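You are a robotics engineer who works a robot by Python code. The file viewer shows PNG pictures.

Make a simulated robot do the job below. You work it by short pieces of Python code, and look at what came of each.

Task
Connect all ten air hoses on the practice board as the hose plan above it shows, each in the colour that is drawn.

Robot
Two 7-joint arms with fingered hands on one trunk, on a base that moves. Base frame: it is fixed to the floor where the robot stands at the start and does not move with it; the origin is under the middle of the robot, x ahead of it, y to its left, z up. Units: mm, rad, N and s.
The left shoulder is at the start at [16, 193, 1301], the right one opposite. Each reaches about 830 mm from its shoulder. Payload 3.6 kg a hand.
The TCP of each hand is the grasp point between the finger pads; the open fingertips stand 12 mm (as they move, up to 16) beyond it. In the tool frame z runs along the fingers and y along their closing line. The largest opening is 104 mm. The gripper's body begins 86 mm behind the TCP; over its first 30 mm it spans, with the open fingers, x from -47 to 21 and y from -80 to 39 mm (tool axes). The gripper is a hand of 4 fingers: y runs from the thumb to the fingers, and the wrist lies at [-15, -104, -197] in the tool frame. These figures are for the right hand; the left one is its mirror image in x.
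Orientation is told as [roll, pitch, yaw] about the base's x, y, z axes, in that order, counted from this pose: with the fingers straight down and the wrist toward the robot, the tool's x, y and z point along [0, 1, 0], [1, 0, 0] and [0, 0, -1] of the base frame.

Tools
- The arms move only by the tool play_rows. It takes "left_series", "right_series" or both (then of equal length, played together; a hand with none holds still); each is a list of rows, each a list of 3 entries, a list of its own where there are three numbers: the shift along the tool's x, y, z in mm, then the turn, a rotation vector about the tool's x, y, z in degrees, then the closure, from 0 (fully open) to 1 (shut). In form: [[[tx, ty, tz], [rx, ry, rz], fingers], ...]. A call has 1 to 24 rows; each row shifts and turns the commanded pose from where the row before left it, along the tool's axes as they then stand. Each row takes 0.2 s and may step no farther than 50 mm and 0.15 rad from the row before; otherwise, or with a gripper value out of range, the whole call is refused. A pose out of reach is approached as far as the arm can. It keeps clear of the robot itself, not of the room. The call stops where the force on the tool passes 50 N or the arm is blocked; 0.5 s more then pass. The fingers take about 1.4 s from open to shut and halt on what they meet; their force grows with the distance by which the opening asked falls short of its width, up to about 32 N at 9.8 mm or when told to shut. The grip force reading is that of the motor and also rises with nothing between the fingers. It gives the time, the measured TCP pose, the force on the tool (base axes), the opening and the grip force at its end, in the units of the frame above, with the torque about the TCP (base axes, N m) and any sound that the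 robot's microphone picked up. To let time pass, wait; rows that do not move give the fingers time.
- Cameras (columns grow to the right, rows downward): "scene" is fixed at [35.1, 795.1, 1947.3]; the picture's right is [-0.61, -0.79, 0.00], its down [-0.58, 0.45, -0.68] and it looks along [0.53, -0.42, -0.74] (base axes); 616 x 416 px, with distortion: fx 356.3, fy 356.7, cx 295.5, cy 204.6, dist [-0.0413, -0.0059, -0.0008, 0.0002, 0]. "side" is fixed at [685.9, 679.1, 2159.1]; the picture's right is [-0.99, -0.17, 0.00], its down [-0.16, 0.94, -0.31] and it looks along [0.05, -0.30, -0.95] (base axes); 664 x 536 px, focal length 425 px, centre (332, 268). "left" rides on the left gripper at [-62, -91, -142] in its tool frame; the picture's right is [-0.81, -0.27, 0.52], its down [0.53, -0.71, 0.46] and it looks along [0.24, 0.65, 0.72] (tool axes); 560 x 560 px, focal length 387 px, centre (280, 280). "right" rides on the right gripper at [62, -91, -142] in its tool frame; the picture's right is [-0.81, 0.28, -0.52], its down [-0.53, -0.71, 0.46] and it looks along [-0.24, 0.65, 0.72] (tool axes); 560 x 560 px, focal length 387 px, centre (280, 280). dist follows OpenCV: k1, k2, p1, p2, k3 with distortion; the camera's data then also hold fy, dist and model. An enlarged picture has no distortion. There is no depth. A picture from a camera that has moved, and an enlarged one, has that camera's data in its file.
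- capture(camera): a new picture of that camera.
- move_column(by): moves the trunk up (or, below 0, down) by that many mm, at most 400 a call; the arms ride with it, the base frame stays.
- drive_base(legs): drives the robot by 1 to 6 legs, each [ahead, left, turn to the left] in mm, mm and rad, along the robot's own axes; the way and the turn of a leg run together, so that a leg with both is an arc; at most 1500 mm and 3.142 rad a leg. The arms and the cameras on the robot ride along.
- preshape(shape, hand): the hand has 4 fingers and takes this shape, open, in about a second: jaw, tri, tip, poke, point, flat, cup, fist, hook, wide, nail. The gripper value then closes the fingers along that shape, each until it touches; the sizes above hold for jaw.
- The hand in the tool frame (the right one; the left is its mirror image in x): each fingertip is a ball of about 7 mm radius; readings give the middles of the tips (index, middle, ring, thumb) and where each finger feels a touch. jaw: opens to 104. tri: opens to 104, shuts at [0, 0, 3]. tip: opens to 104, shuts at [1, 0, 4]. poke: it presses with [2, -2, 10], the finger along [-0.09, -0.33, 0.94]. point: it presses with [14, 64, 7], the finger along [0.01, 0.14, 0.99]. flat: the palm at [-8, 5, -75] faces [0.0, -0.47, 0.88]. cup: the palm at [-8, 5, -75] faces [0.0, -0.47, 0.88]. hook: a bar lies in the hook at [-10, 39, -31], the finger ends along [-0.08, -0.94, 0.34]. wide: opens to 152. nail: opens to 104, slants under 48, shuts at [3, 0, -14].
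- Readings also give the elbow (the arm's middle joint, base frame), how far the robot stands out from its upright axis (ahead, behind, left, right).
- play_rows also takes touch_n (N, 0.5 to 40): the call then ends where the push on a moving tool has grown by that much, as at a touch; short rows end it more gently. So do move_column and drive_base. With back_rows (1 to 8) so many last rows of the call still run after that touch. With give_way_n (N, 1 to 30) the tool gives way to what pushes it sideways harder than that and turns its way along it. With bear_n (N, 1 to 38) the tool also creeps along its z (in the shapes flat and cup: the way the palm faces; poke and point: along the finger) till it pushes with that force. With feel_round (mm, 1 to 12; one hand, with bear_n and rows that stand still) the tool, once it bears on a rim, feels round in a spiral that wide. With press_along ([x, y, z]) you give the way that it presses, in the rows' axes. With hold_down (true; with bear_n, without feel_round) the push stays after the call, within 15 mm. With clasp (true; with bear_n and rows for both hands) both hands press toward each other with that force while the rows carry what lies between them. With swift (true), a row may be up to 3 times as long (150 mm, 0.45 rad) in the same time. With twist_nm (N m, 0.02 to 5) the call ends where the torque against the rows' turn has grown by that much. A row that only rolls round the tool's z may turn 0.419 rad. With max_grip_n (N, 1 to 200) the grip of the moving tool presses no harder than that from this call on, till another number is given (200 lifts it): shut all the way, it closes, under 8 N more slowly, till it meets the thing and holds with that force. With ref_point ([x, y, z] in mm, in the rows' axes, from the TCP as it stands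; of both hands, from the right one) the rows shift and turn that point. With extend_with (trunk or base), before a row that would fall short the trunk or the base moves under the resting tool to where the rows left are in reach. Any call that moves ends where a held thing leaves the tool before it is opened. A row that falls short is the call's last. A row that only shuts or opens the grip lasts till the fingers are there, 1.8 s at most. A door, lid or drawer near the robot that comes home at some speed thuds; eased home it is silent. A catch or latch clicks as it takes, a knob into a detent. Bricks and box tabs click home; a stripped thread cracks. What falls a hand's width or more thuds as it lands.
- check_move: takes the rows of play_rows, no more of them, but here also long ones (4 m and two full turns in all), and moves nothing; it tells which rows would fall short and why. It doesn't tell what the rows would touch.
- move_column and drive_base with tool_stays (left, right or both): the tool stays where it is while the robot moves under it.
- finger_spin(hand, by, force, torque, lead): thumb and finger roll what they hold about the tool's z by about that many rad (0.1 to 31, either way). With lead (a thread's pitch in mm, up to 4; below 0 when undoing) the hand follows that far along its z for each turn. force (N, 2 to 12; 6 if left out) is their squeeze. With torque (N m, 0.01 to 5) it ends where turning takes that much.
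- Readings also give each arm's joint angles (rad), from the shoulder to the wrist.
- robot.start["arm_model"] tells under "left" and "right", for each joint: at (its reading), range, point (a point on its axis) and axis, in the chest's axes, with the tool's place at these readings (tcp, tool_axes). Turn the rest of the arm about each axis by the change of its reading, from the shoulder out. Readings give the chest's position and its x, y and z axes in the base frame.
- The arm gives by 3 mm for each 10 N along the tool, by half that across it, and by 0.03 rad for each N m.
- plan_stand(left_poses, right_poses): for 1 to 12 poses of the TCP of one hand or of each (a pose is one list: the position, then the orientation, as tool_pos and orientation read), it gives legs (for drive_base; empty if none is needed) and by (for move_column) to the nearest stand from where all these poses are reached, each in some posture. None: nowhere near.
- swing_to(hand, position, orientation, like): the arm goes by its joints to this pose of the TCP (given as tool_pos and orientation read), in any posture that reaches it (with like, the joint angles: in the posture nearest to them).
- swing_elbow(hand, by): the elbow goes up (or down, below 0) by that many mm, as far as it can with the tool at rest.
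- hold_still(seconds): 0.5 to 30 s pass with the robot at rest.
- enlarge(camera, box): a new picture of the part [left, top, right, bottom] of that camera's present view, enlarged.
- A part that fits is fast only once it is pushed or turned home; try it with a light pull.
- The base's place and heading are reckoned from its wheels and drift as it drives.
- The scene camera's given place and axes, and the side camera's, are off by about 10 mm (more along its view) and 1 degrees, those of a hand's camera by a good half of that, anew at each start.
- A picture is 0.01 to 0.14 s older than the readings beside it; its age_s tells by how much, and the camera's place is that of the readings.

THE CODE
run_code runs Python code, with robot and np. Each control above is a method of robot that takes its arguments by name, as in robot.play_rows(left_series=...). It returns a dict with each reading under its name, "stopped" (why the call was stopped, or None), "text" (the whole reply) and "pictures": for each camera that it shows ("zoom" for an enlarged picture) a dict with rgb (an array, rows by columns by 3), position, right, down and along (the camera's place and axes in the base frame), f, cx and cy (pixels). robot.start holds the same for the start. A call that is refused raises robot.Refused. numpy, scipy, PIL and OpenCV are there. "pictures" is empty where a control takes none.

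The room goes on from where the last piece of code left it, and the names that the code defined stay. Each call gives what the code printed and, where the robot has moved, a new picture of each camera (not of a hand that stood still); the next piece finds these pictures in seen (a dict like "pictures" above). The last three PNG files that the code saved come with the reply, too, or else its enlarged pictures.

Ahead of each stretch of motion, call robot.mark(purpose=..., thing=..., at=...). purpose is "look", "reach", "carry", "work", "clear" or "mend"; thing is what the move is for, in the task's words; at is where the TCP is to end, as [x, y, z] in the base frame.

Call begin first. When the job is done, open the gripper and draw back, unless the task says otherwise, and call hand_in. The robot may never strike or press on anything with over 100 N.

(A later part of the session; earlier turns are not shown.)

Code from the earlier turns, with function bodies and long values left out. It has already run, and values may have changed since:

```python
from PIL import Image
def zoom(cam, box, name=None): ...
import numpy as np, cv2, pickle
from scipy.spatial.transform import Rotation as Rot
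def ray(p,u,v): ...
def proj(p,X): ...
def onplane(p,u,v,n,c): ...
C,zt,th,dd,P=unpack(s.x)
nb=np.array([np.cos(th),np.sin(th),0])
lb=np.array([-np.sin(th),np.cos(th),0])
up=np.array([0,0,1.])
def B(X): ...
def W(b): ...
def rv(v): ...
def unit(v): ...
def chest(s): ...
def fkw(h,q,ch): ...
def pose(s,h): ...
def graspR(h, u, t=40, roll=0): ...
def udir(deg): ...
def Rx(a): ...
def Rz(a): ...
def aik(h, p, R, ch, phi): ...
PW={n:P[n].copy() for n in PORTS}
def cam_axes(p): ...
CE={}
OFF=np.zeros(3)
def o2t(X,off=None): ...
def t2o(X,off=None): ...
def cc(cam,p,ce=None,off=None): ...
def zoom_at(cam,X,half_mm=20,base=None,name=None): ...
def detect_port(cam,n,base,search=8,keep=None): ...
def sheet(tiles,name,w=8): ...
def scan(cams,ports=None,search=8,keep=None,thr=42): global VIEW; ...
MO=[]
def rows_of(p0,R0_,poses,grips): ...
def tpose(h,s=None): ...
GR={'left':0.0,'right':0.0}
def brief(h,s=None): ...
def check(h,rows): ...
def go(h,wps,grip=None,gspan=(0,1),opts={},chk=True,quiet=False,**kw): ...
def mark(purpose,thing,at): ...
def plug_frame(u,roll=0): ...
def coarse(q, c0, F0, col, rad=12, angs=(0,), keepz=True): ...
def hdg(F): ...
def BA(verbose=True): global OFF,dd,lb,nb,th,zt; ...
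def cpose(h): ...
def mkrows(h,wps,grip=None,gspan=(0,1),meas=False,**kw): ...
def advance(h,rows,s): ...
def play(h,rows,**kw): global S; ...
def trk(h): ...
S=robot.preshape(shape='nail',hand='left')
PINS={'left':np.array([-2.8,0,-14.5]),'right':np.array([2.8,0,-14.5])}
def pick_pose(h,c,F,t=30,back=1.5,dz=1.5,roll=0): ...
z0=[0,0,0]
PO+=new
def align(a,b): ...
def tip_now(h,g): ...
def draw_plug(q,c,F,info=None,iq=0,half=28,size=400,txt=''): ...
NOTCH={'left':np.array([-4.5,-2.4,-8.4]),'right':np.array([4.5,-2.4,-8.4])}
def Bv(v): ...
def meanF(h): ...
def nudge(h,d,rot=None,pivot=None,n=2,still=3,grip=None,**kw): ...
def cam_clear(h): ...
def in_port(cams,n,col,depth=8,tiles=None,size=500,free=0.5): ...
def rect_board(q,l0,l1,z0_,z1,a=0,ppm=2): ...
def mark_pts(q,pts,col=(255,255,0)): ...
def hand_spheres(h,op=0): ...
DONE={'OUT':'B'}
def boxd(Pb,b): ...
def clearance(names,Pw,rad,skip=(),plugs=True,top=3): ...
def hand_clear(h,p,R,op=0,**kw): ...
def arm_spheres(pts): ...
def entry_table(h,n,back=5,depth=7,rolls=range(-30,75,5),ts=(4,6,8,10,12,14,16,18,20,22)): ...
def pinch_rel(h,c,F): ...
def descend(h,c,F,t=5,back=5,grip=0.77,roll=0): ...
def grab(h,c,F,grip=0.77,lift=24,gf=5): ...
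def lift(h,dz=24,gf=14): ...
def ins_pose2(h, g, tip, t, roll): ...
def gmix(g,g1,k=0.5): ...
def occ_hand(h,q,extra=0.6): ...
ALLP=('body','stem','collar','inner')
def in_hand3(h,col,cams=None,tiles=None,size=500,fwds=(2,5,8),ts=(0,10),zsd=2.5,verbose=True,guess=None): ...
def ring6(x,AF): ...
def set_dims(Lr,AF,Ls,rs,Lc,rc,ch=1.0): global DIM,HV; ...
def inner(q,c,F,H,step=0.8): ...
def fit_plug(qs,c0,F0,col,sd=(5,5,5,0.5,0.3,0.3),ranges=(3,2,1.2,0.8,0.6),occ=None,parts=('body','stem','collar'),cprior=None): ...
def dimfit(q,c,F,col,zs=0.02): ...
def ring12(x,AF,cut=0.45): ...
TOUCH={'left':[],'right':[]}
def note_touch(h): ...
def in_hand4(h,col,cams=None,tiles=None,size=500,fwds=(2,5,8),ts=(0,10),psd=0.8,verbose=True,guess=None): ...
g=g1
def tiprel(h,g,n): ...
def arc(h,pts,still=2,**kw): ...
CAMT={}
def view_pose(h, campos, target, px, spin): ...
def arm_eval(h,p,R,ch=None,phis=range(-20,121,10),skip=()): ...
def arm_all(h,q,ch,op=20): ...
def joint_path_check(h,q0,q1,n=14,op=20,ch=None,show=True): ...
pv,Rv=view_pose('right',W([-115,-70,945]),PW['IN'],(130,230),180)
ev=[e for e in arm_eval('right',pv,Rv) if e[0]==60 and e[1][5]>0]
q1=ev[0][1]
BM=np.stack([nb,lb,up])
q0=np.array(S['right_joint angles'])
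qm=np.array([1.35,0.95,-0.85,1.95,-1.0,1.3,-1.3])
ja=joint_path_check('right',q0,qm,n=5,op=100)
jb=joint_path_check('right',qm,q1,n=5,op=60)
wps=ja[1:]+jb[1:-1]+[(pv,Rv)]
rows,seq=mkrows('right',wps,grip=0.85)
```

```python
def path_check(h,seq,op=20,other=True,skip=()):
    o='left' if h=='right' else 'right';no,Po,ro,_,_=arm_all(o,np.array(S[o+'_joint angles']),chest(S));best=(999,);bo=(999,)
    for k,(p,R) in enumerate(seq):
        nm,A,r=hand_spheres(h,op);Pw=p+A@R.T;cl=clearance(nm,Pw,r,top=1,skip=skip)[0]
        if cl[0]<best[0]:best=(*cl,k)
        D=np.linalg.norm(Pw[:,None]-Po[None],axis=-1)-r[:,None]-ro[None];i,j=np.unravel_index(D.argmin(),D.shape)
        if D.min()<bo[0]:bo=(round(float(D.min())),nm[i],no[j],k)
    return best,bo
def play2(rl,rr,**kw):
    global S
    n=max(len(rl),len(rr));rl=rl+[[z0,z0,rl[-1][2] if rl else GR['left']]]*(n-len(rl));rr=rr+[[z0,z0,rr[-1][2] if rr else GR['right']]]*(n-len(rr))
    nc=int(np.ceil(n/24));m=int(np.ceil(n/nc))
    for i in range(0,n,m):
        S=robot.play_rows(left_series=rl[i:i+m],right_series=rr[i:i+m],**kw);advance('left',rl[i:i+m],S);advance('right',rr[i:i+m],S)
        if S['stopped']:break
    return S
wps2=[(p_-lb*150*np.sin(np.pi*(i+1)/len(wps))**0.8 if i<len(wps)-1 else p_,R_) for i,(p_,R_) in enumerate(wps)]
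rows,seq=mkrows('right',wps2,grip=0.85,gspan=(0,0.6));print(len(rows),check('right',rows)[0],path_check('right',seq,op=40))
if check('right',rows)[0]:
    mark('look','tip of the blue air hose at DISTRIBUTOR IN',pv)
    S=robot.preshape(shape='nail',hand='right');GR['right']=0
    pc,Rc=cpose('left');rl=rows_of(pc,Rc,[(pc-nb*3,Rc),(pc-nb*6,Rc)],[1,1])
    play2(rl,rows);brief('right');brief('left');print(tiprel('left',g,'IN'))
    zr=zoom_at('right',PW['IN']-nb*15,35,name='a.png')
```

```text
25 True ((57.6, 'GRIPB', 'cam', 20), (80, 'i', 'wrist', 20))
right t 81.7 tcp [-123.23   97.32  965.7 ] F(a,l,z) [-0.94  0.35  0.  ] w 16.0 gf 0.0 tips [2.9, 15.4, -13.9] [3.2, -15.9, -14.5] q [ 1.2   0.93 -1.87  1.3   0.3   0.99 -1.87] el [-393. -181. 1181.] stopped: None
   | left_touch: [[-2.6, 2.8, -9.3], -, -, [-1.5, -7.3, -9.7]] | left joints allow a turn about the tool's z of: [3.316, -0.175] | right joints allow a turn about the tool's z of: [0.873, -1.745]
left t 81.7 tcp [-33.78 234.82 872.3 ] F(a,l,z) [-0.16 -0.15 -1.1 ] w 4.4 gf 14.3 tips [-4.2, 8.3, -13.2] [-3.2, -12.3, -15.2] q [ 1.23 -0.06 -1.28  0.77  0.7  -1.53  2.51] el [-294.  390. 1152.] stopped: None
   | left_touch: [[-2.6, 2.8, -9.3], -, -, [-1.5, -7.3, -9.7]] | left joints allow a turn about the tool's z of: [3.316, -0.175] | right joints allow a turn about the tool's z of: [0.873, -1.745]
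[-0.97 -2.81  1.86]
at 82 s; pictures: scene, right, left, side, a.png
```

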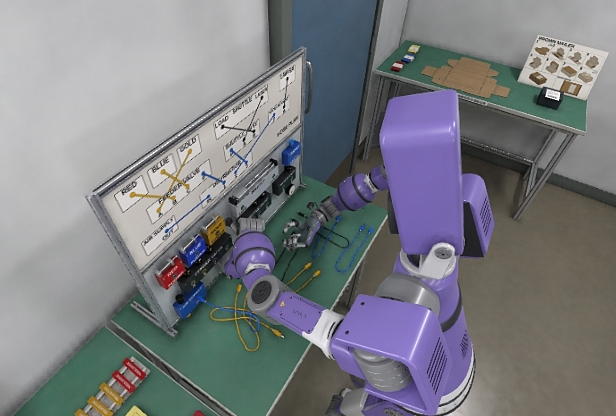

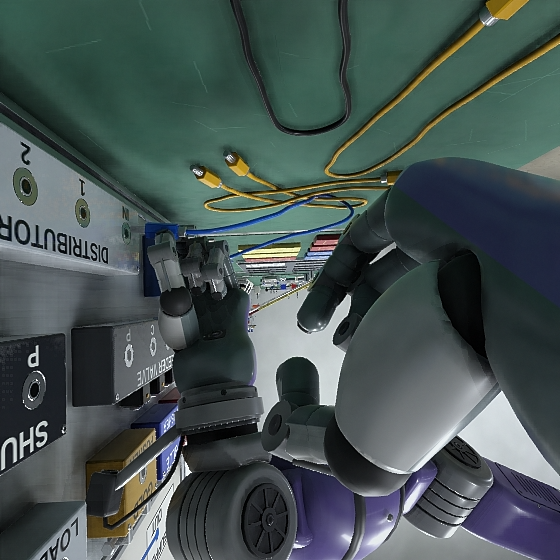

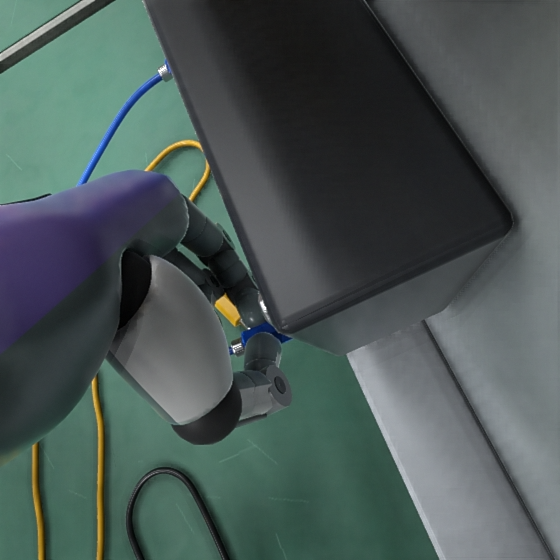

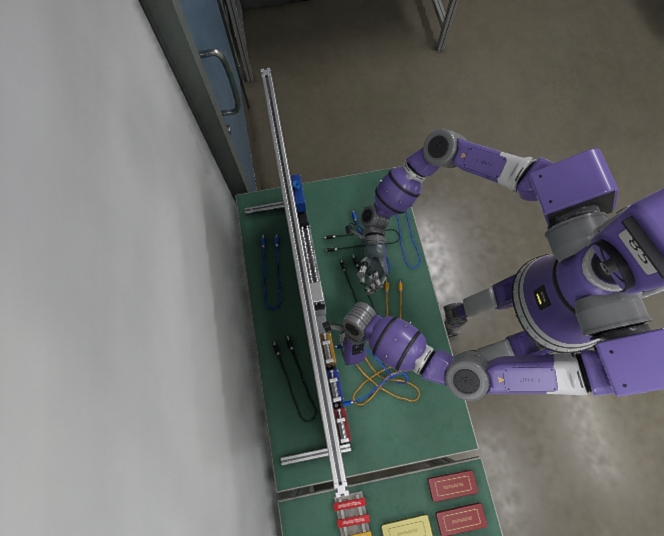

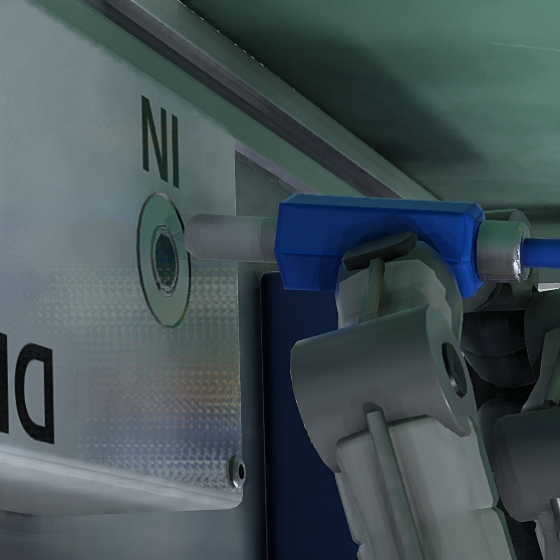

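```python
def ring_fix(cam,n,search=14,show=None,refs=None):
    # shift of that hand camera which makes the seen ring(s) fall on the ports
    base=robot.capture(camera=cam)['pictures'][cam];A=np.eye(3)*0.003;b=np.zeros(3);used=[]
    for k in (refs or [n]):
        d=detect_port(cam,k,base,search,show)
        if d is None or d['sc']<45 or d['sd']>0.3:continue
        o,r_=ray(cc(cam,d['p']),*d['uv']);M=np.eye(3)-np.outer(r_,r_);w=1 if k==n else 0.3;A+=w*M;b+=w*M@(PW[k]-o);used.append((k,round(float(d['sc']))))
    sh=np.linalg.solve(A,b);print('ring fix',cam,used,B(sh+W([0,0,0]))-[0,0,0]);return sh
def shifted(q,sh):
    q=dict(q);q['position']=q['position']+sh;return q
def tip_view(h,col,n,cams,g,fix,tiles=None,size=450,rng=(4,3,2,1.2),hand_occ=True):
    p,R=tpose(h);c0=p+R@g[0];F0=R@g[1];qs=[shifted(cc(cam,zoom_at(cam,c0+F0[:,0]*8,32)),fix.get(cam,0)) for cam in cams]
    occ=[occ_hand(h,q) if hand_occ and cam!='side' else None for q,cam in zip(qs,cams)];cand=[]
    c1,_,sc=coarse(qs[0],c0,F0,col,7,keepz=False)
    for cs in(c0,c1):
      for pit in(-0.12,0,0.12):
        c,F,info=fit_plug(qs,cs,rv(lb*pit)@F0,col,sd=(5,5,5,0.3,0.3,0.3),ranges=rng,occ=occ);cand.append((np.exp(-(info['r']/1.0)**2)@info['w']**2,c,F))
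    _,c1,F1=max(cand,key=lambda x:x[0]);cand=[]
    for ro in(0,0.26,-0.26,0.52):
        c,F,info=fit_plug(qs,c1,F1@Rx(ro),col,sd=(3,3,3,0.5,0.1,0.1),ranges=(1.5,1,0.7,0.5),parts=ALLP,occ=occ);cand.append((np.exp(-(info['r']/0.6)**2)@info['w']**2,c,F,info))
    sc,c,F,info=max(cand,key=lambda x:x[0]);e=B(c+25*F[:,0])-B(PW[n])
    print('tip rel',n,e,'hdg %.1f pitch %.1f'%(hdg(F),np.degrees(np.arcsin(F[2,0]))),'score %.0f inl %d/%d'%(sc,info['inl'],info['n']),cams)
    if tiles is not None:tiles+=[draw_plug(q,c,F,txt=cam,size=size,half=30) for q,cam in zip(qs,cams)]
    return e,(R.T@(c-p),R.T@F),c,F
T=[];K=[];fix={'right':ring_fix('right','IN',show=K,refs=['IN','D1'])}
e,gw,c_,F_=tip_view('left','B','IN',['right','side'],g,fix,T);sheet(T,'a.png');sheet(K,'b.png')
```

```text
ring fix right [('IN', 78), ('D1', 84)] [-0.36  0.75  3.75]
tip rel IN [-4.29 -2.14 -2.69] hdg -1.7 pitch -5.8 score 170 inl 163/370 ['right', 'side']
at 82 s; pictures: a.png, b.png
```

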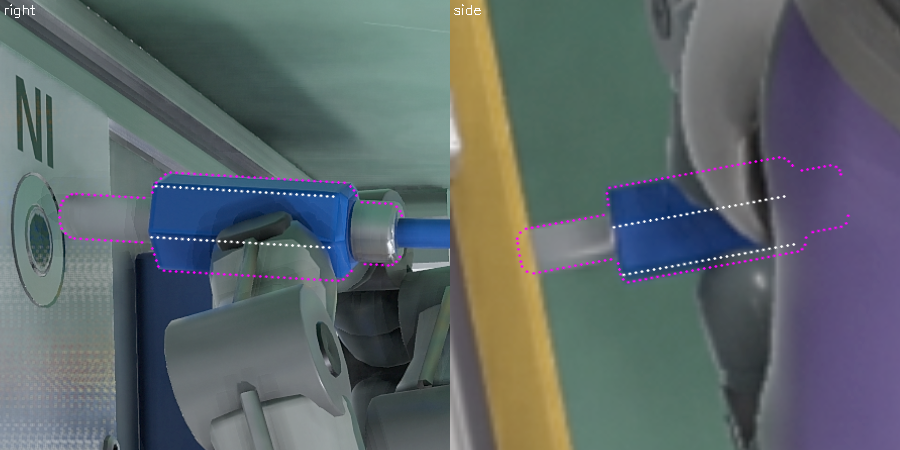

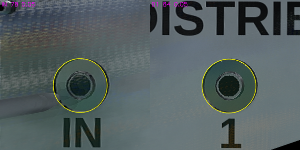

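```python
mark('work','blue air hose into DISTRIBUTOR IN',PW['IN']-nb*22)
tipw=c_+25*F_[:,0]
nudge('left',[1.0,2.1,2.7],rot=[0,-3,0],pivot=tipw,n=3,still=0)
e,gw,c_,F_=tip_view('left','B','IN',['right','side'],gw,fix,T:=[]);sheet(T,'a.png');print(hand_clear('left',*tpose('left')))
```

```text
moved [0.41 1.66 0.2 ] F [ 0.15 -0.16 -0.2 ] gf 14.5 w 4.4 tips [-4.2, 8.3, -13.2] [-3.2, -12.3, -15.2]  []
tip rel IN [-3.48 -0.87 -1.29] hdg -0.6 pitch -5.3 score 157 inl 141/373 ['right', 'side']
[(11.1, 'GOLD', 'cam'), (11.2, 'SHUT', 'cam'), (18.7, 'PANEL', 'cam')]
at 83 s; pictures: scene, left, side, a.png
```

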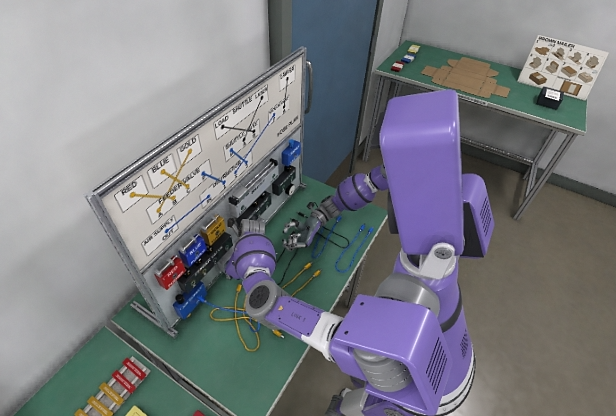

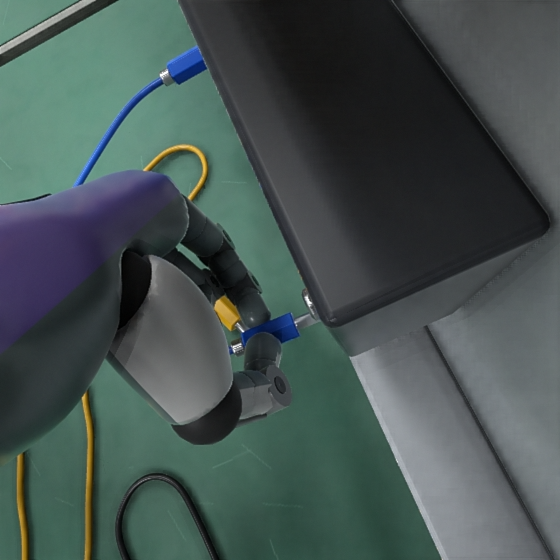

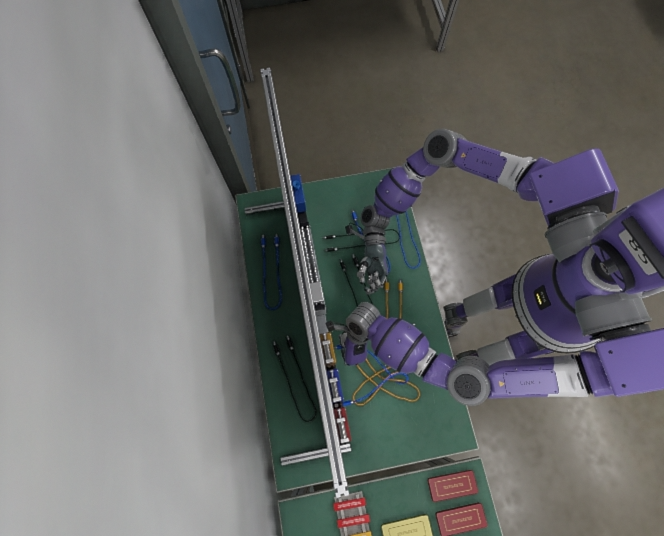

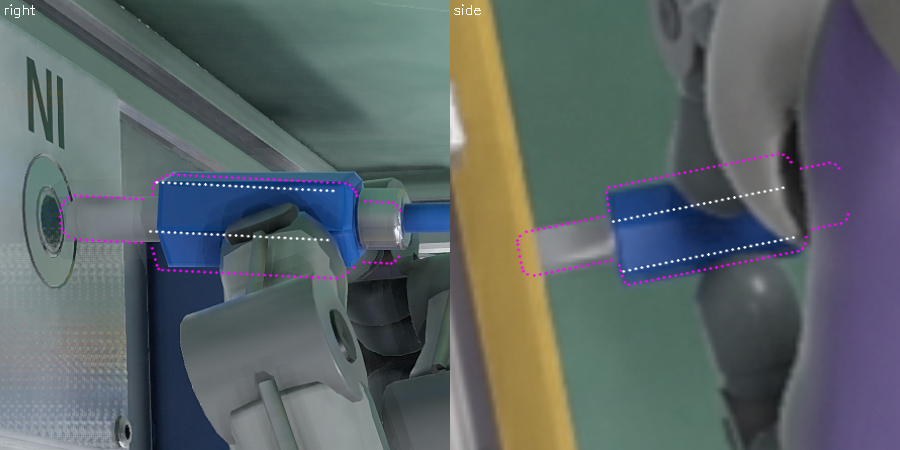

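```python
nudge('left',[11,0.6,0.3],n=5,still=2);trk('left');print(hand_clear('left',*tpose('left')))
def side_look(cam,n,name,half=32,off=15):
    z=zoom_at(cam,PW[n]-nb*off,half);q=cc(cam,z);d=proj(q,PW[n]+up*10)-proj(q,PW[n]);ang=np.degrees(np.arctan2(d[0],-d[1]))
    im=(255*(z['rgb']/255.)**0.7).astype(np.uint8);M=cv2.getRotationMatrix2D((im.shape[1]/2,im.shape[0]/2),ang,1);im=cv2.warpAffine(im,M,im.shape[1::-1])
    if name:Image.fromarray(im).save(name)
    return im
side_look('right','IN','a.png');
```

```text
moved [8.15 0.37 3.  ] F [-4.57  2.09 -1.79] gf 14.1 w 4.6 tips [-4.2, 8.3, -13.2] [-3.2, -12.3, -15.2]  []
   meas-cmd [-3.8  -1.89 -1.02] [ 0.12  0.32 -0.13]
[(10.5, 'PANEL', 'cam'), (10.6, 'GOLD', 'cam'), (10.7, 'SHUT', 'cam')]
at 84 s; pictures: scene, left, side, a.png
```

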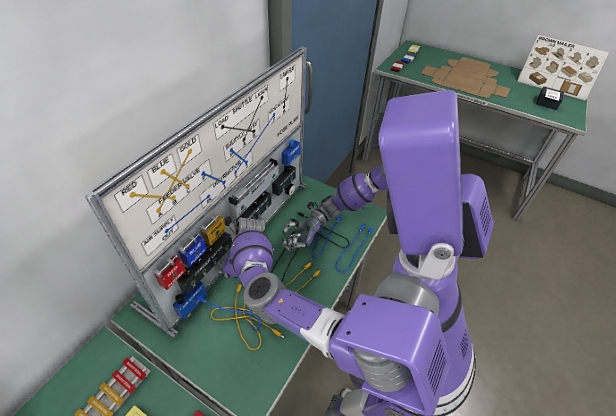

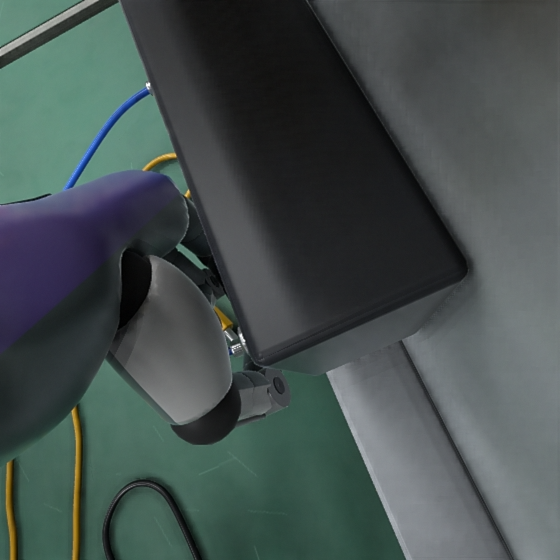

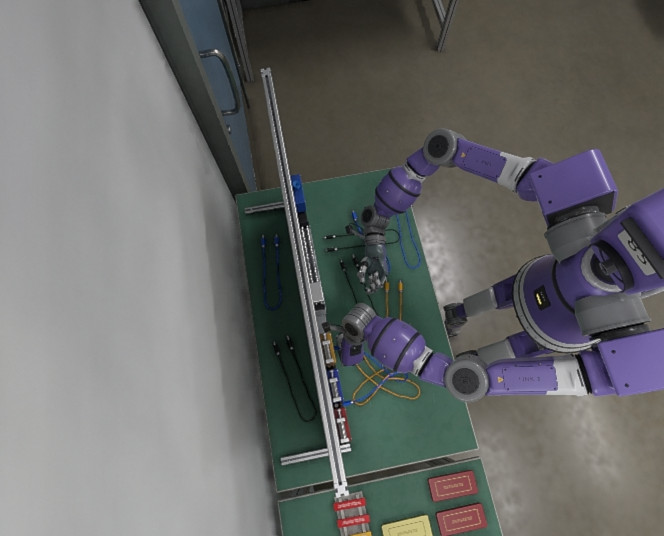

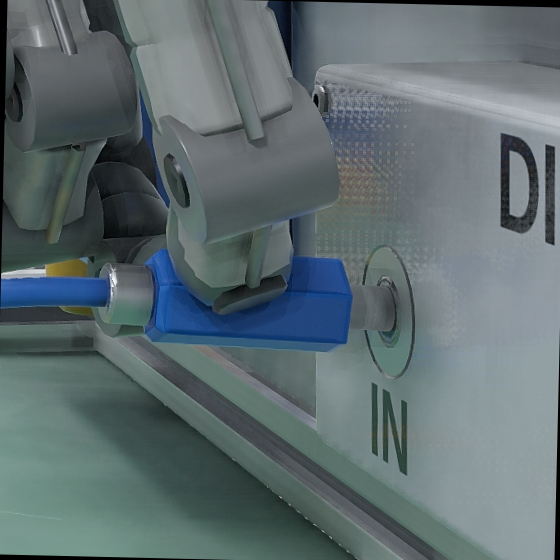

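```python
def heard():return [l for l in S['text'].split('\n') if 'heard' in l]
p,R=tpose('left');pin=p+R@NOTCH['left']
nudge('left',[9,1.2,-1.0],rot=[0,-2,0],pivot=pin,n=4,still=2,max_grip_n=32);print(hand_clear('left',*tpose('left')))
if not heard() and hand_clear('left',*tpose('left'))[0][0]>6:
    Fm=meanF('left');nudge('left',[5,0.3*Fm[1],0.3*Fm[2]],n=3,still=2);print(hand_clear('left',*tpose('left')))
side_look('right','IN','a.png');
```

```text
moved [10.72 -0.16 -2.3 ] F [-9.04 -0.97 -0.39] gf 32.3 w 3.4 tips [-4.2, 8.3, -13.2] [-2.5, -10.7, -15.2]  ['heard: snap']
[(6.7, 'PANEL', 'cam'), (6.8, 'DIST', 'th'), (9.2, 'GOLD', 'cam')]
at 85 s; pictures: scene, left, side, a.png
```

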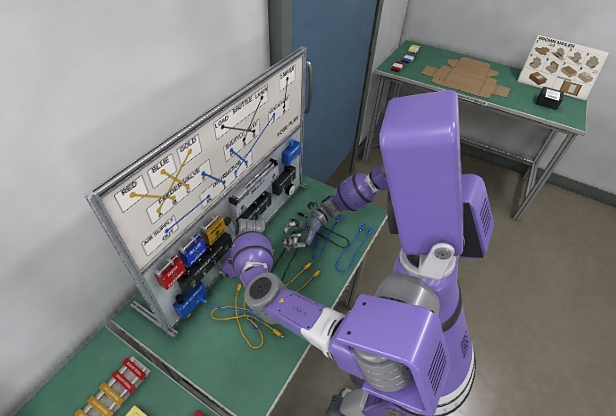

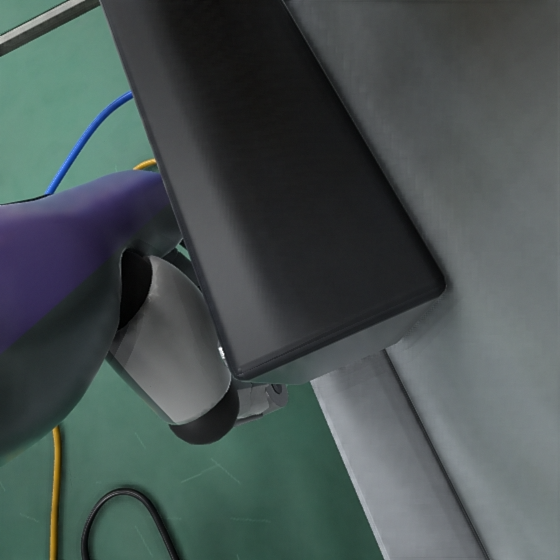

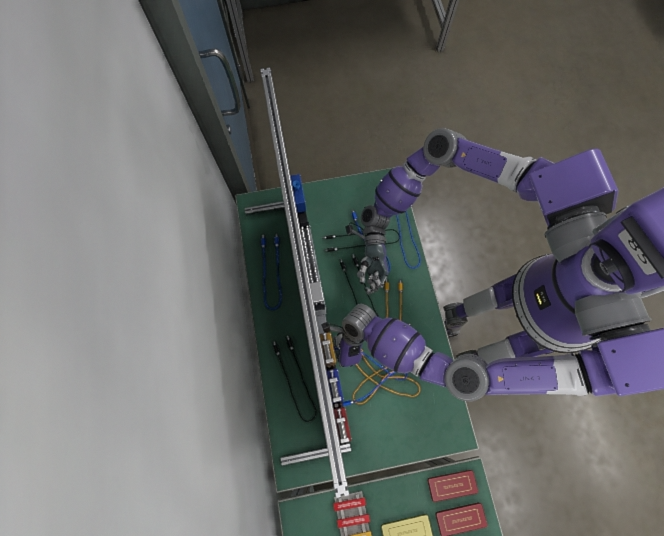

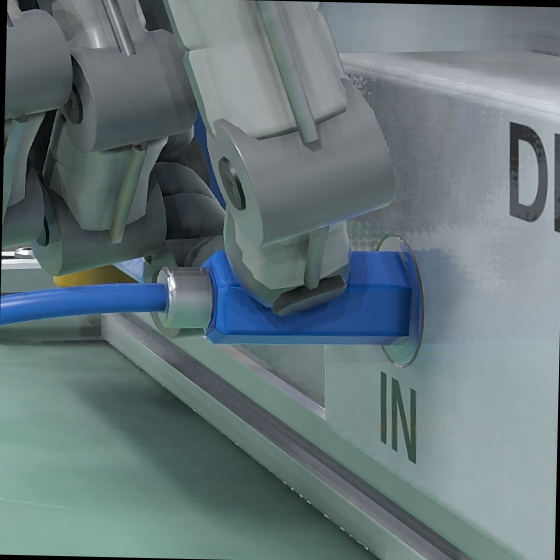

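```python
def pull_test(h,pull=5.0):
    F0=meanF(h)[0];p,R=tpose(h);pc,Rc=cpose(h);d=B(p)-B(pc)
    nudge(h,[-( -F0+pull)*0.45-1.0,0,0],n=3,still=2);return meanF(h)[0]
def release(h,op=0.82):
    p,R=tpose(h);pc,Rc=cpose(h);play(h,rows_of(pc,Rc,[(pc+nb*2.5,Rc)]*2,[1,op]))
f=pull_test('left');side_look('right','IN','a.png')
if f>2.5:
    DONE['IN']='B'
    mark('clear','blue air hose',W([-150,300,990]))
    release('left')
    p,R=cpose('left');dnw=unit(R[:,2]-(R[:,2]@nb)*nb)
    wps=[(p-nb*22-dnw*4,R),(p-nb*45-dnw*40,R),(W([-170,330,985]),graspR('left',udir(-50),8,10))]
    rows,seq=mkrows('left',wps,grip=0.77);print(path_check('left',seq,op=10))
    go('left',wps,grip=0.77)
```

```text
moved [-3.05  1.56  0.6 ] F [ 7.37 -3.21 -1.66] gf 32.0 w 1.8 tips [-4.2, 8.3, -13.2] [-3.1, -12.3, -13.6]  []
((8.8, 'plugIN', 'th', 0), (116, 'wrist', 'th', 0))
left t 90.7 tcp [-169.79  330.54  979.9 ] F(a,l,z) [ 0.84  0.54 -0.2 ] w 23.1 gf 0.0 tips [-3.4, 18.4, -14.4] [-2.5, -20.0, -15.3] q [ 1.43  0.64 -1.59  2.08  0.78 -1.67  2.19] el [-313.  599. 1214.] stopped: None
   | left joints allow a turn about the tool's z of: [1.571, -1.047]
   rows 10 err [ 0.   0.6 -5.1] [ 0.02 -0.03 -0.02]
at 91 s; pictures: scene, left, side, a.png
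```

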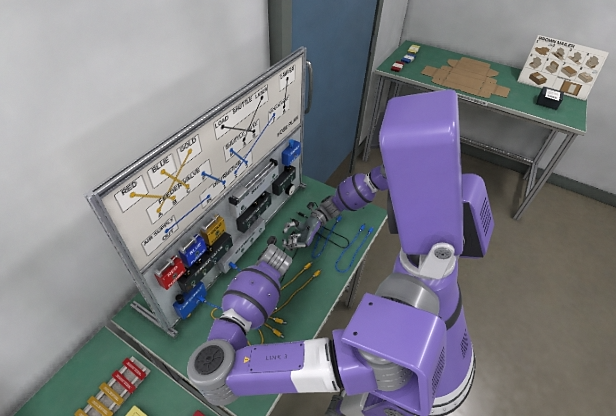

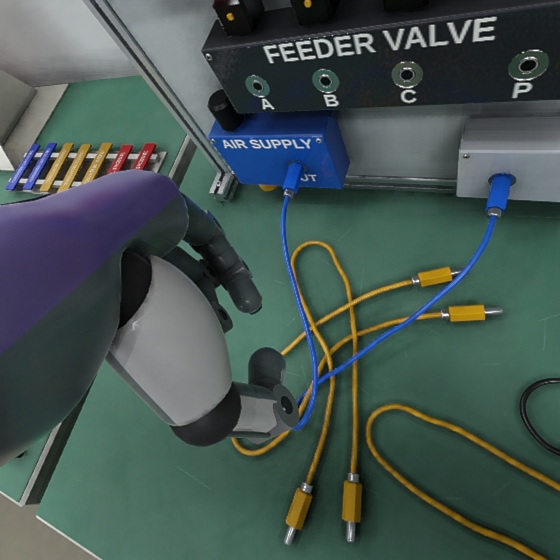

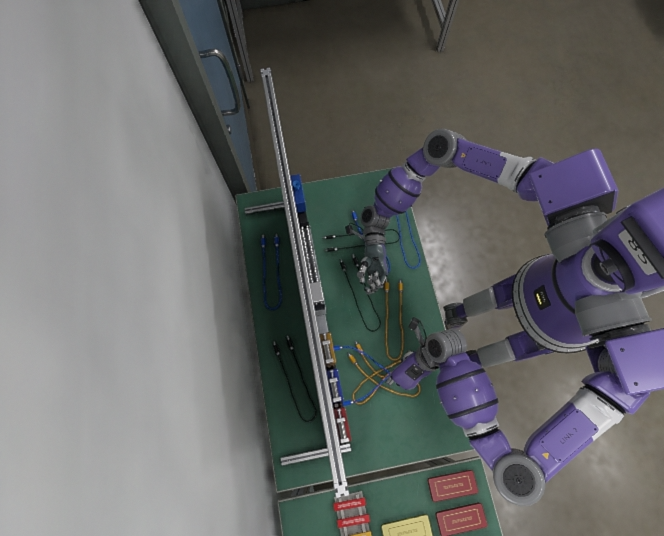

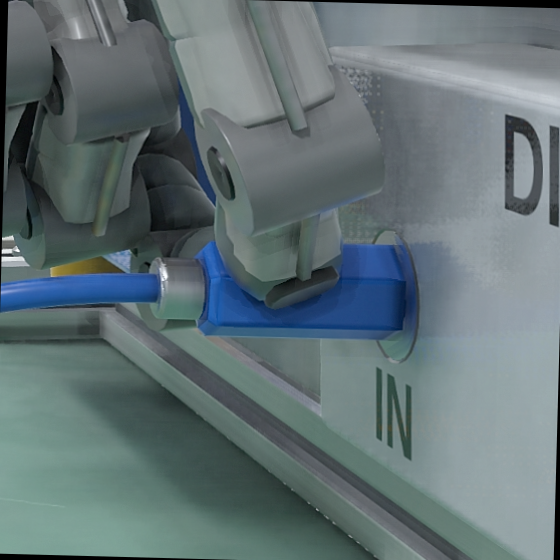

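```python
zoom('left',[220,220,420,470],'a.png')
zoom('side',[335,335,435,415],'b.png')
zoom('right',[180,130,400,300],'c.png')
T=[];new=scan(['left'],ports=['FV_A','FV_B','FV_C','FV_P'],search=8);PO+=new
new=scan(['right'],ports=['D1','D2','FV_P','SV_P','FV_C'],search=12);PO+=new
MO=[d for d in MO]
vw,views=BA()
```

```text
CE {'left': array([ 4.91,  2.12, -9.78, -0.3 , -0.28,  0.44]), 'right': array([-2.59, -1.68, 11.62,  0.23, -0.53,  0.17])} sd [0.35 0.35 0.4  0.05 0.06 0.06 0.47 0.44 0.43 0.06 0.06 0.06]
th,dd,zt 0.3479 851.1 825.5 D3 [  0.    59.6  881.08] OFF [-0.23 -4.11 -8.53]
rms [0.046, 0.042, 0.09] max 0.19 view sd [0.38 0.63 0.42 0.44 0.4  0.31] extra [-0.29  0.34 -1.25 -0.76 -1.29]
at 91 s; pictures: a.png, b.png, c.png
```

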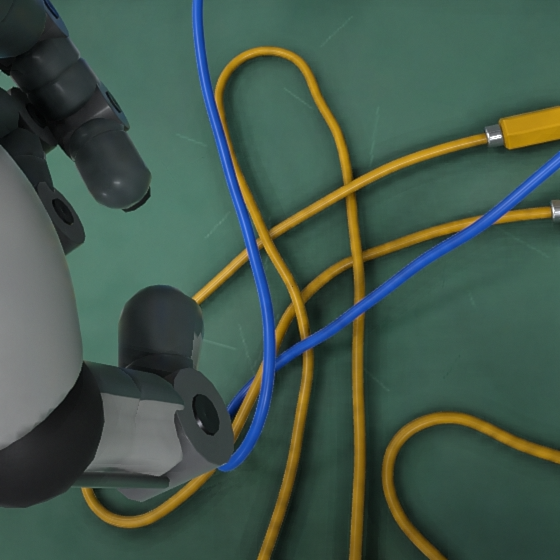

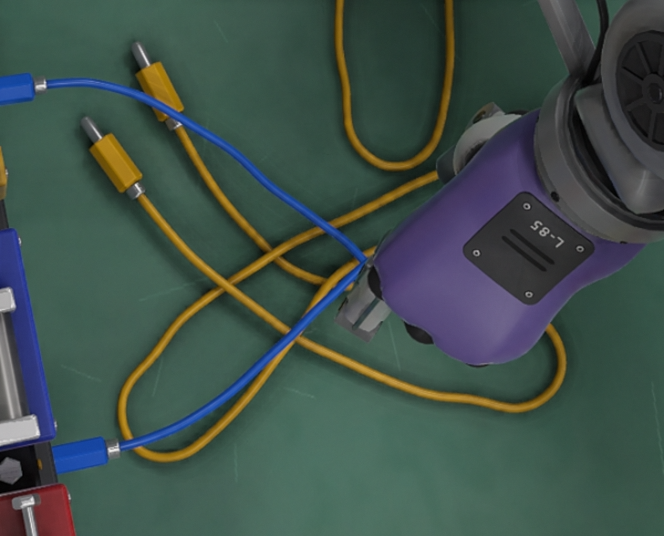

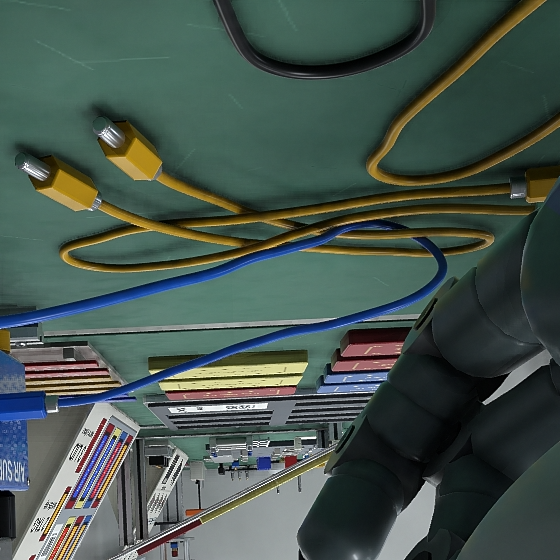

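```python
def top_view(cams,a0,a1,l0,l1,z=822,ppm=3,name='a.png',box=None):
    # plan view: board at the top, left to the left
    ims=[]
    for cam in cams:
        base=robot.capture(camera=cam)['pictures'][cam];q=cc(cam,base);cs=np.array([W([a,l,z]) for a in(a0,a1) for l in(l0,l1)]);uv=proj(q,cs);H,Wd=base['rgb'].shape[:2]
        bx=[max(0,uv[:,0].min()-6),max(0,uv[:,1].min()-6),min(Wd,uv[:,0].max()+6),min(H,uv[:,1].max()+6)];q=cc(cam,zoom(cam,bx))
        A_=np.arange(a1,a0,-1/ppm);L=np.arange(l1,l0,-1/ppm);G=(dd+A_[:,None,None])*nb+L[None,:,None]*lb+z*up
        uv=(proj(q,G)-0.5).astype(np.float32);im=cv2.remap(q['rgb'],uv[...,0],uv[...,1],cv2.INTER_CUBIC);im=(255*(im/255.)**0.7).astype(np.uint8)
        st=50 if ppm<3.5 else 20
        for l in range(int(np.floor(l1/st)*st),int(l0),-st):
            for a in range(int(np.floor(a1/st)*st),int(a0),-st):cv2.drawMarker(im,(int((l1-l)*ppm),int((a1-a)*ppm)),(255,255,255),cv2.MARKER_CROSS,5,1)
            cv2.putText(im,str(l),(int((l1-l)*ppm)-12,11),0,0.4,(255,255,255))
        for a in range(int(np.floor(a1/st)*st),int(a0),-st):cv2.putText(im,str(a),(1,int((a1-a)*ppm)+4),0,0.4,(255,255,255))
        ims.append(im)
    Image.fromarray(np.hstack(ims)).save(name)
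top_view(['left','side'],-340,0,220,480,ppm=2.4)
```

```text
at 91 s; pictures: a.png
```

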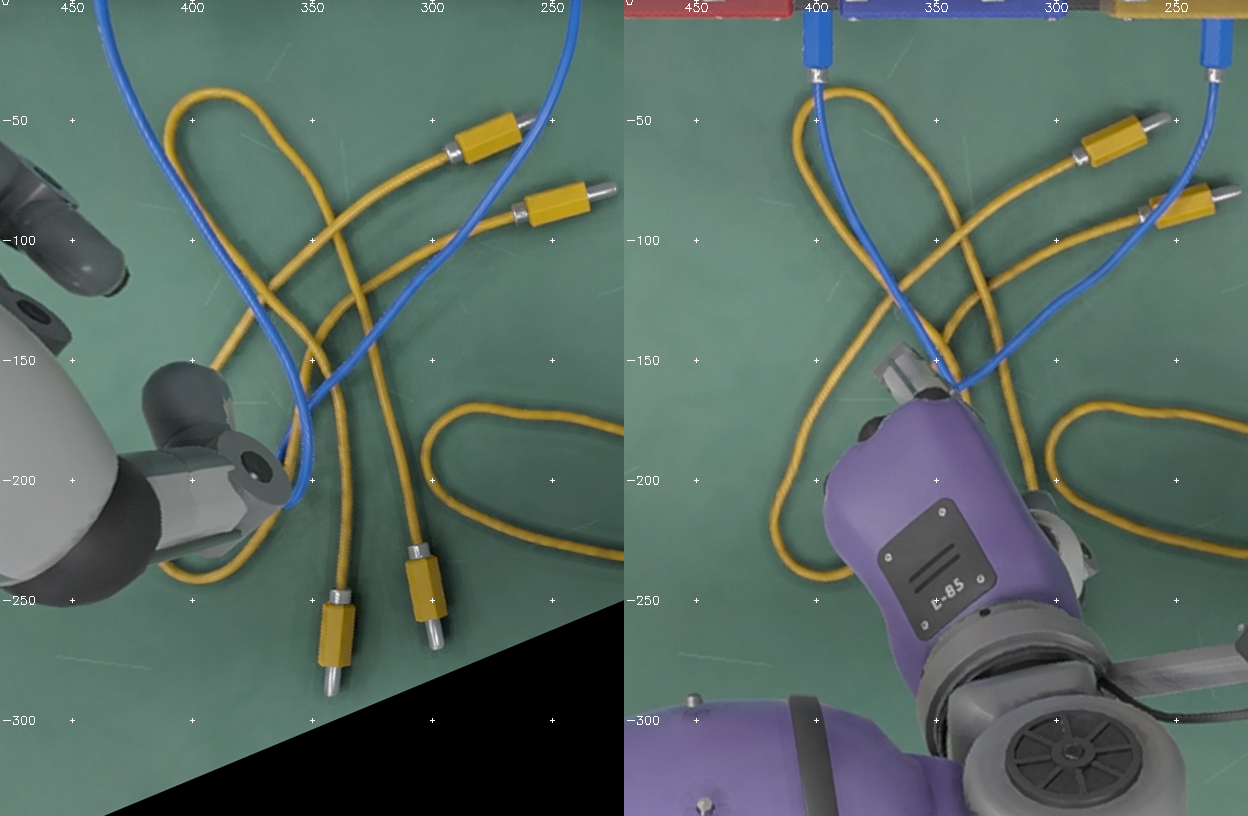

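```python
ch_=W([-239.5,403,zt-3.7]);Fh=plug_frame(udir(-105))
pg,Rg=pick_pose('left',ch_+up*3.7,Fh,t=0,back=0)
mark('reach','yellow air hose, at its bend',pg)
go('left',[(pg+up*50,Rg),(pg+up*14,Rg)],grip=0.82);trk('left')
print(pinch_rel('left',ch_,Fh))
zoom('left',[190,250,370,430],'a.png');
p,R=tpose('left');q=cc('left',robot.capture(camera='left')['pictures']['left']);print(proj(q,ch_))
```

```text
left t 93.2 tcp [-236.61  403.39  823.4 ] F(a,l,z) [-0.62 -0.52 -0.5 ] w 18.1 gf 0.1 tips [-2.9, 17.3, -13.3] [-2.7, -16.8, -14.9] q [ 1.25  0.94 -2.02  2.05  0.02 -0.89  1.61] el [-393.  675. 1189.] stopped: None
   | left joints allow a turn about the tool's z of: [1.047, -2.094]
   rows 10 err [ 2.8 -1.4 -3.1] [-0.12  0.1  -0.03]
   meas-cmd [ 2.16 -2.31 -3.08] [-0.12  0.1  -0.03]
[ 1.64  2.71 16.12]
[271.   348.04]
at 93 s; pictures: scene, left, side, a.png
```

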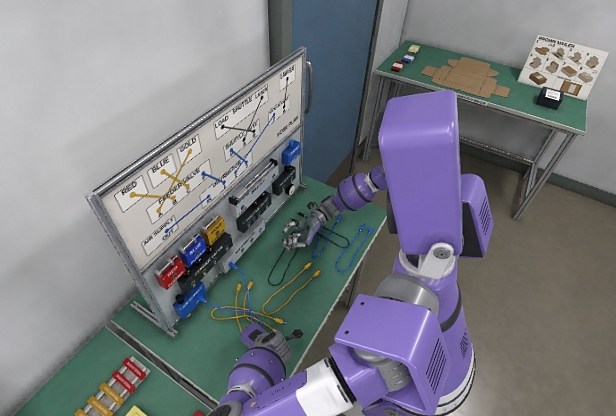

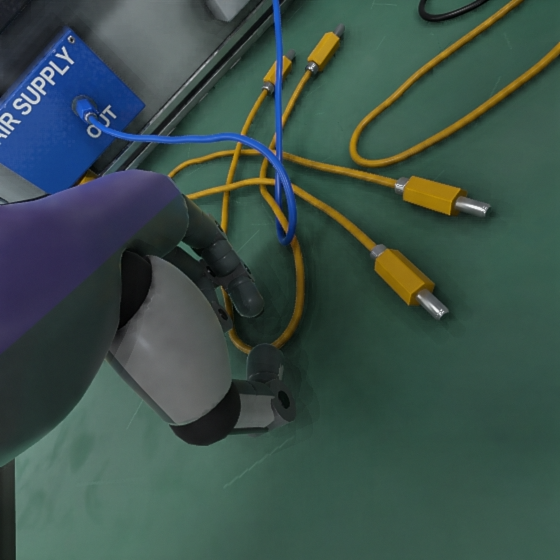

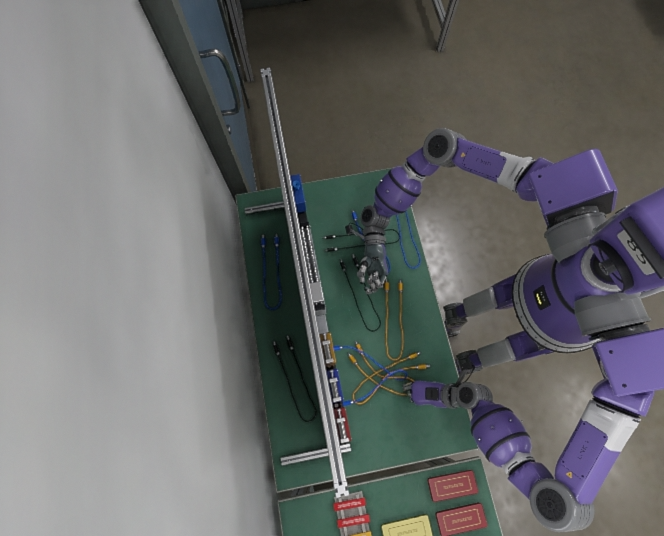

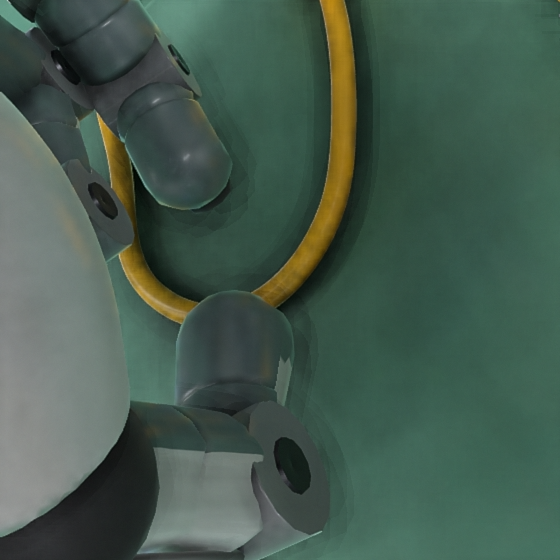

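```python
go('left',[(pg+up*3,Rg)],ds=6,ease=False,meas=True,quiet=True,chk=False);print(pinch_rel('left',ch_,Fh))
def grab(h,c,F,grip=None,gf=5,n=4):
    p,R=tpose(h);dn=(R.T@-up).round(4).tolist();grip=GR[h] if grip is None else grip
    play(h,[[z0,z0,grip]]*n,bear_n=3,press_along=dn);print('pressed: pinch rel plug',pinch_rel(h,c,F),meanF(h),S.get(h+'_touch'))
    play(h,[[z0,z0,1.0]]*2,bear_n=3,press_along=dn,max_grip_n=gf);print('shut: pinch rel plug',pinch_rel(h,c,F),'w',S[h+'_grip_width'],'gf',S[h+'_gripper_force'],S[h+'_fingertips'][0],S[h+'_fingertips'][3])
    TOUCH[h]=[]
grab('left',ch_,Fh)
mark('carry','yellow air hose, drawn free of the others',W([-330,545,830]))
lift('left',16,gf=12)
zoom('left',[190,250,370,430],'a.png');
```

```text
[-0.53 -1.93  9.73]
pressed: pinch rel plug [-0.65 -1.12  5.93] [ 0.2  -0.13  0.44] [[-7.3, 12.3, -6.5], None, None, None]
shut: pinch rel plug [-0.57 -1.32  5.93] w 0.1 gf 5.1 [-5.7, 5.3, -13.2] [-2.7, -8.7, -15.5]
left t 98.1 tcp [-241.13  408.17  829.4 ] F(a,l,z) [ 0.87  0.32 -0.7 ] w 0.1 gf 12.3 tips [-4.8, 3.9, -13.0] [-2.5, -9.7, -13.9] q [ 1.24  0.97 -2.01  2.07  0.02 -0.89  1.59] el [-399.  677. 1192.] stopped: None
   | left joints allow a turn about the tool's z of: [1.047, -2.094]
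at 98 s; pictures: scene, left, side, a.png
```

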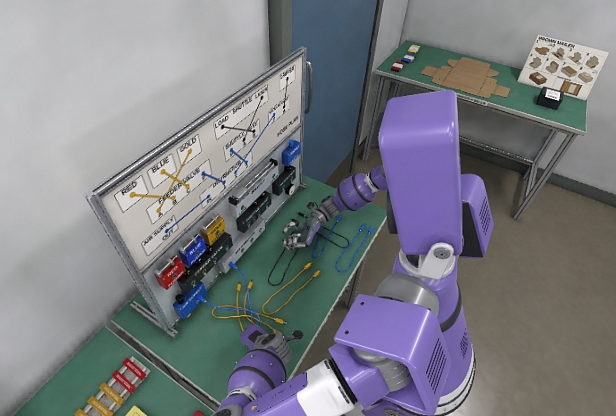

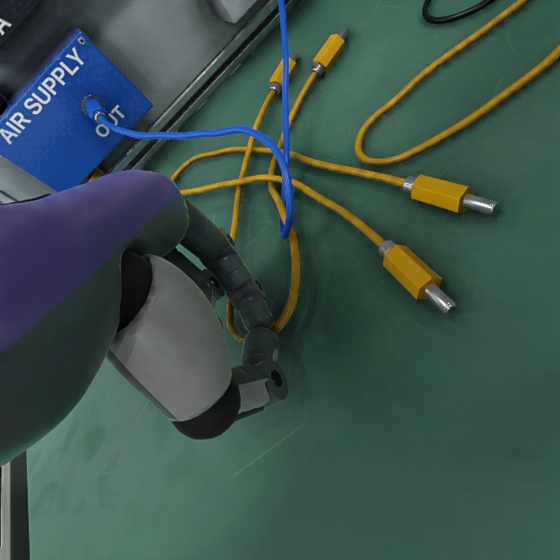

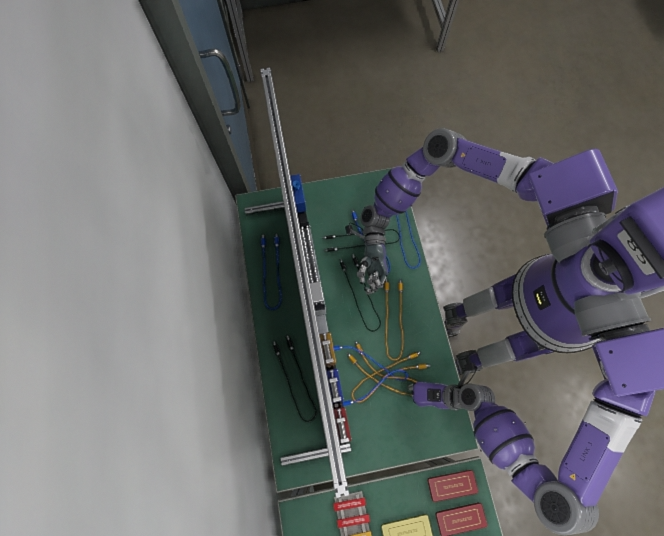

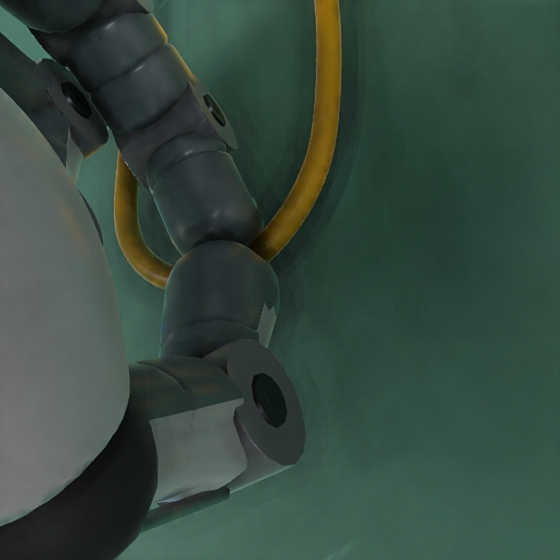

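```python
q=cc('left',zoom('left',[190,250,370,430]))
print([B(onplane(q,u,v,up,821.8)).round(1) for u,v in((150,272),(165,281),(262,254),(290,222),(320,160),(127,230))])
```

```text
[array([-218.5,  421.8,  821.8]), array([-222.3,  420.4,  821.8]), array([-232.8,  404. ,  821.8]), array([-232.1,  397.1,  821.8]), array([-227.2,  386.8,  821.8]), array([-207.5,  421.4,  821.8])]
at 98 s; pictures: 555_zoom.png
```

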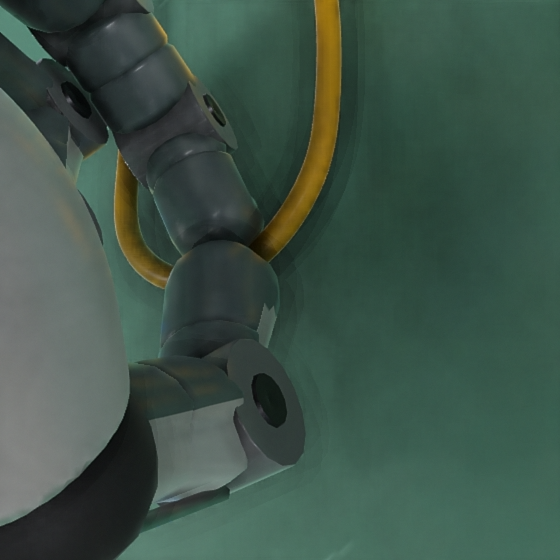

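```python
p,R=tpose('left');X=p+R@PINS['left']
z=zoom_at('right',X,70);Image.fromarray((255*(z['rgb'][::-1,::-1]/255.)**0.7).astype(np.uint8)).save('a.png')
zoom_at('scene',X,50,name='b.png');zoom_at('side',X,50,name='c.png');print(S['text'])
```

```text
time_s: 98.1
left_tool_pos: [432.0, 595.2, 829.4]
left_orientation: [-0.002, 0.0, 0.094]
left_contact_force: [0.7, 0.6, -0.7]
left_moment: [0.02, 0.01, -0.01]
left_grip_width: 0.1
left_gripper_force: 12.3
left_shape: nail
left_fingertips: [[-4.8, 3.9, -13.0], [8.1, -3.3, -58.8], [24.8, -3.8, -64.9], [-2.5, -9.7, -13.9]]
left_joint angles: [1.243, 0.969, -2.009, 2.073, 0.024, -0.89, 1.593]
left_elbow: [190.1, 791.6, 1192.0]
right_tool_pos: [650.3, 345.5, 965.9]
right_orientation: [-2.185, 0.821, 2.417]
right_contact_force: [-0.5, -0.3, -0.7]
right_moment: [0.0, -0.01, 0.02]
right_grip_width: 16.0
right_gripper_force: 0.0
right_shape: nail
right_fingertips: [[2.9, 15.4, -13.9], [-8.9, -4.3, -47.7], [-25.7, -6.7, -55.5], [3.2, -15.9, -14.5]]
right_joint angles: [1.206, 0.935, -1.871, 1.309, 0.293, 0.981, -1.869]
right_elbow: [495.0, -11.0, 1184.3]
left joints allow a turn about the tool's z of: [1.047, -2.094]
trunk travel left (down, up): [-521.0, 15.0]
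robot x, y, heading: [164.5, 325.5, 0.357]
stands out: [475.0, 260.0, 507.0, 496.0]
chest position: [166.9, 321.8, 1302.6]
chest axes: [[0.9199, 0.3459, -0.1847], [-0.352, 0.936, 0.0], [0.1729, 0.065, 0.9828]]
at 98 s; pictures: a.png, b.png, c.png
```

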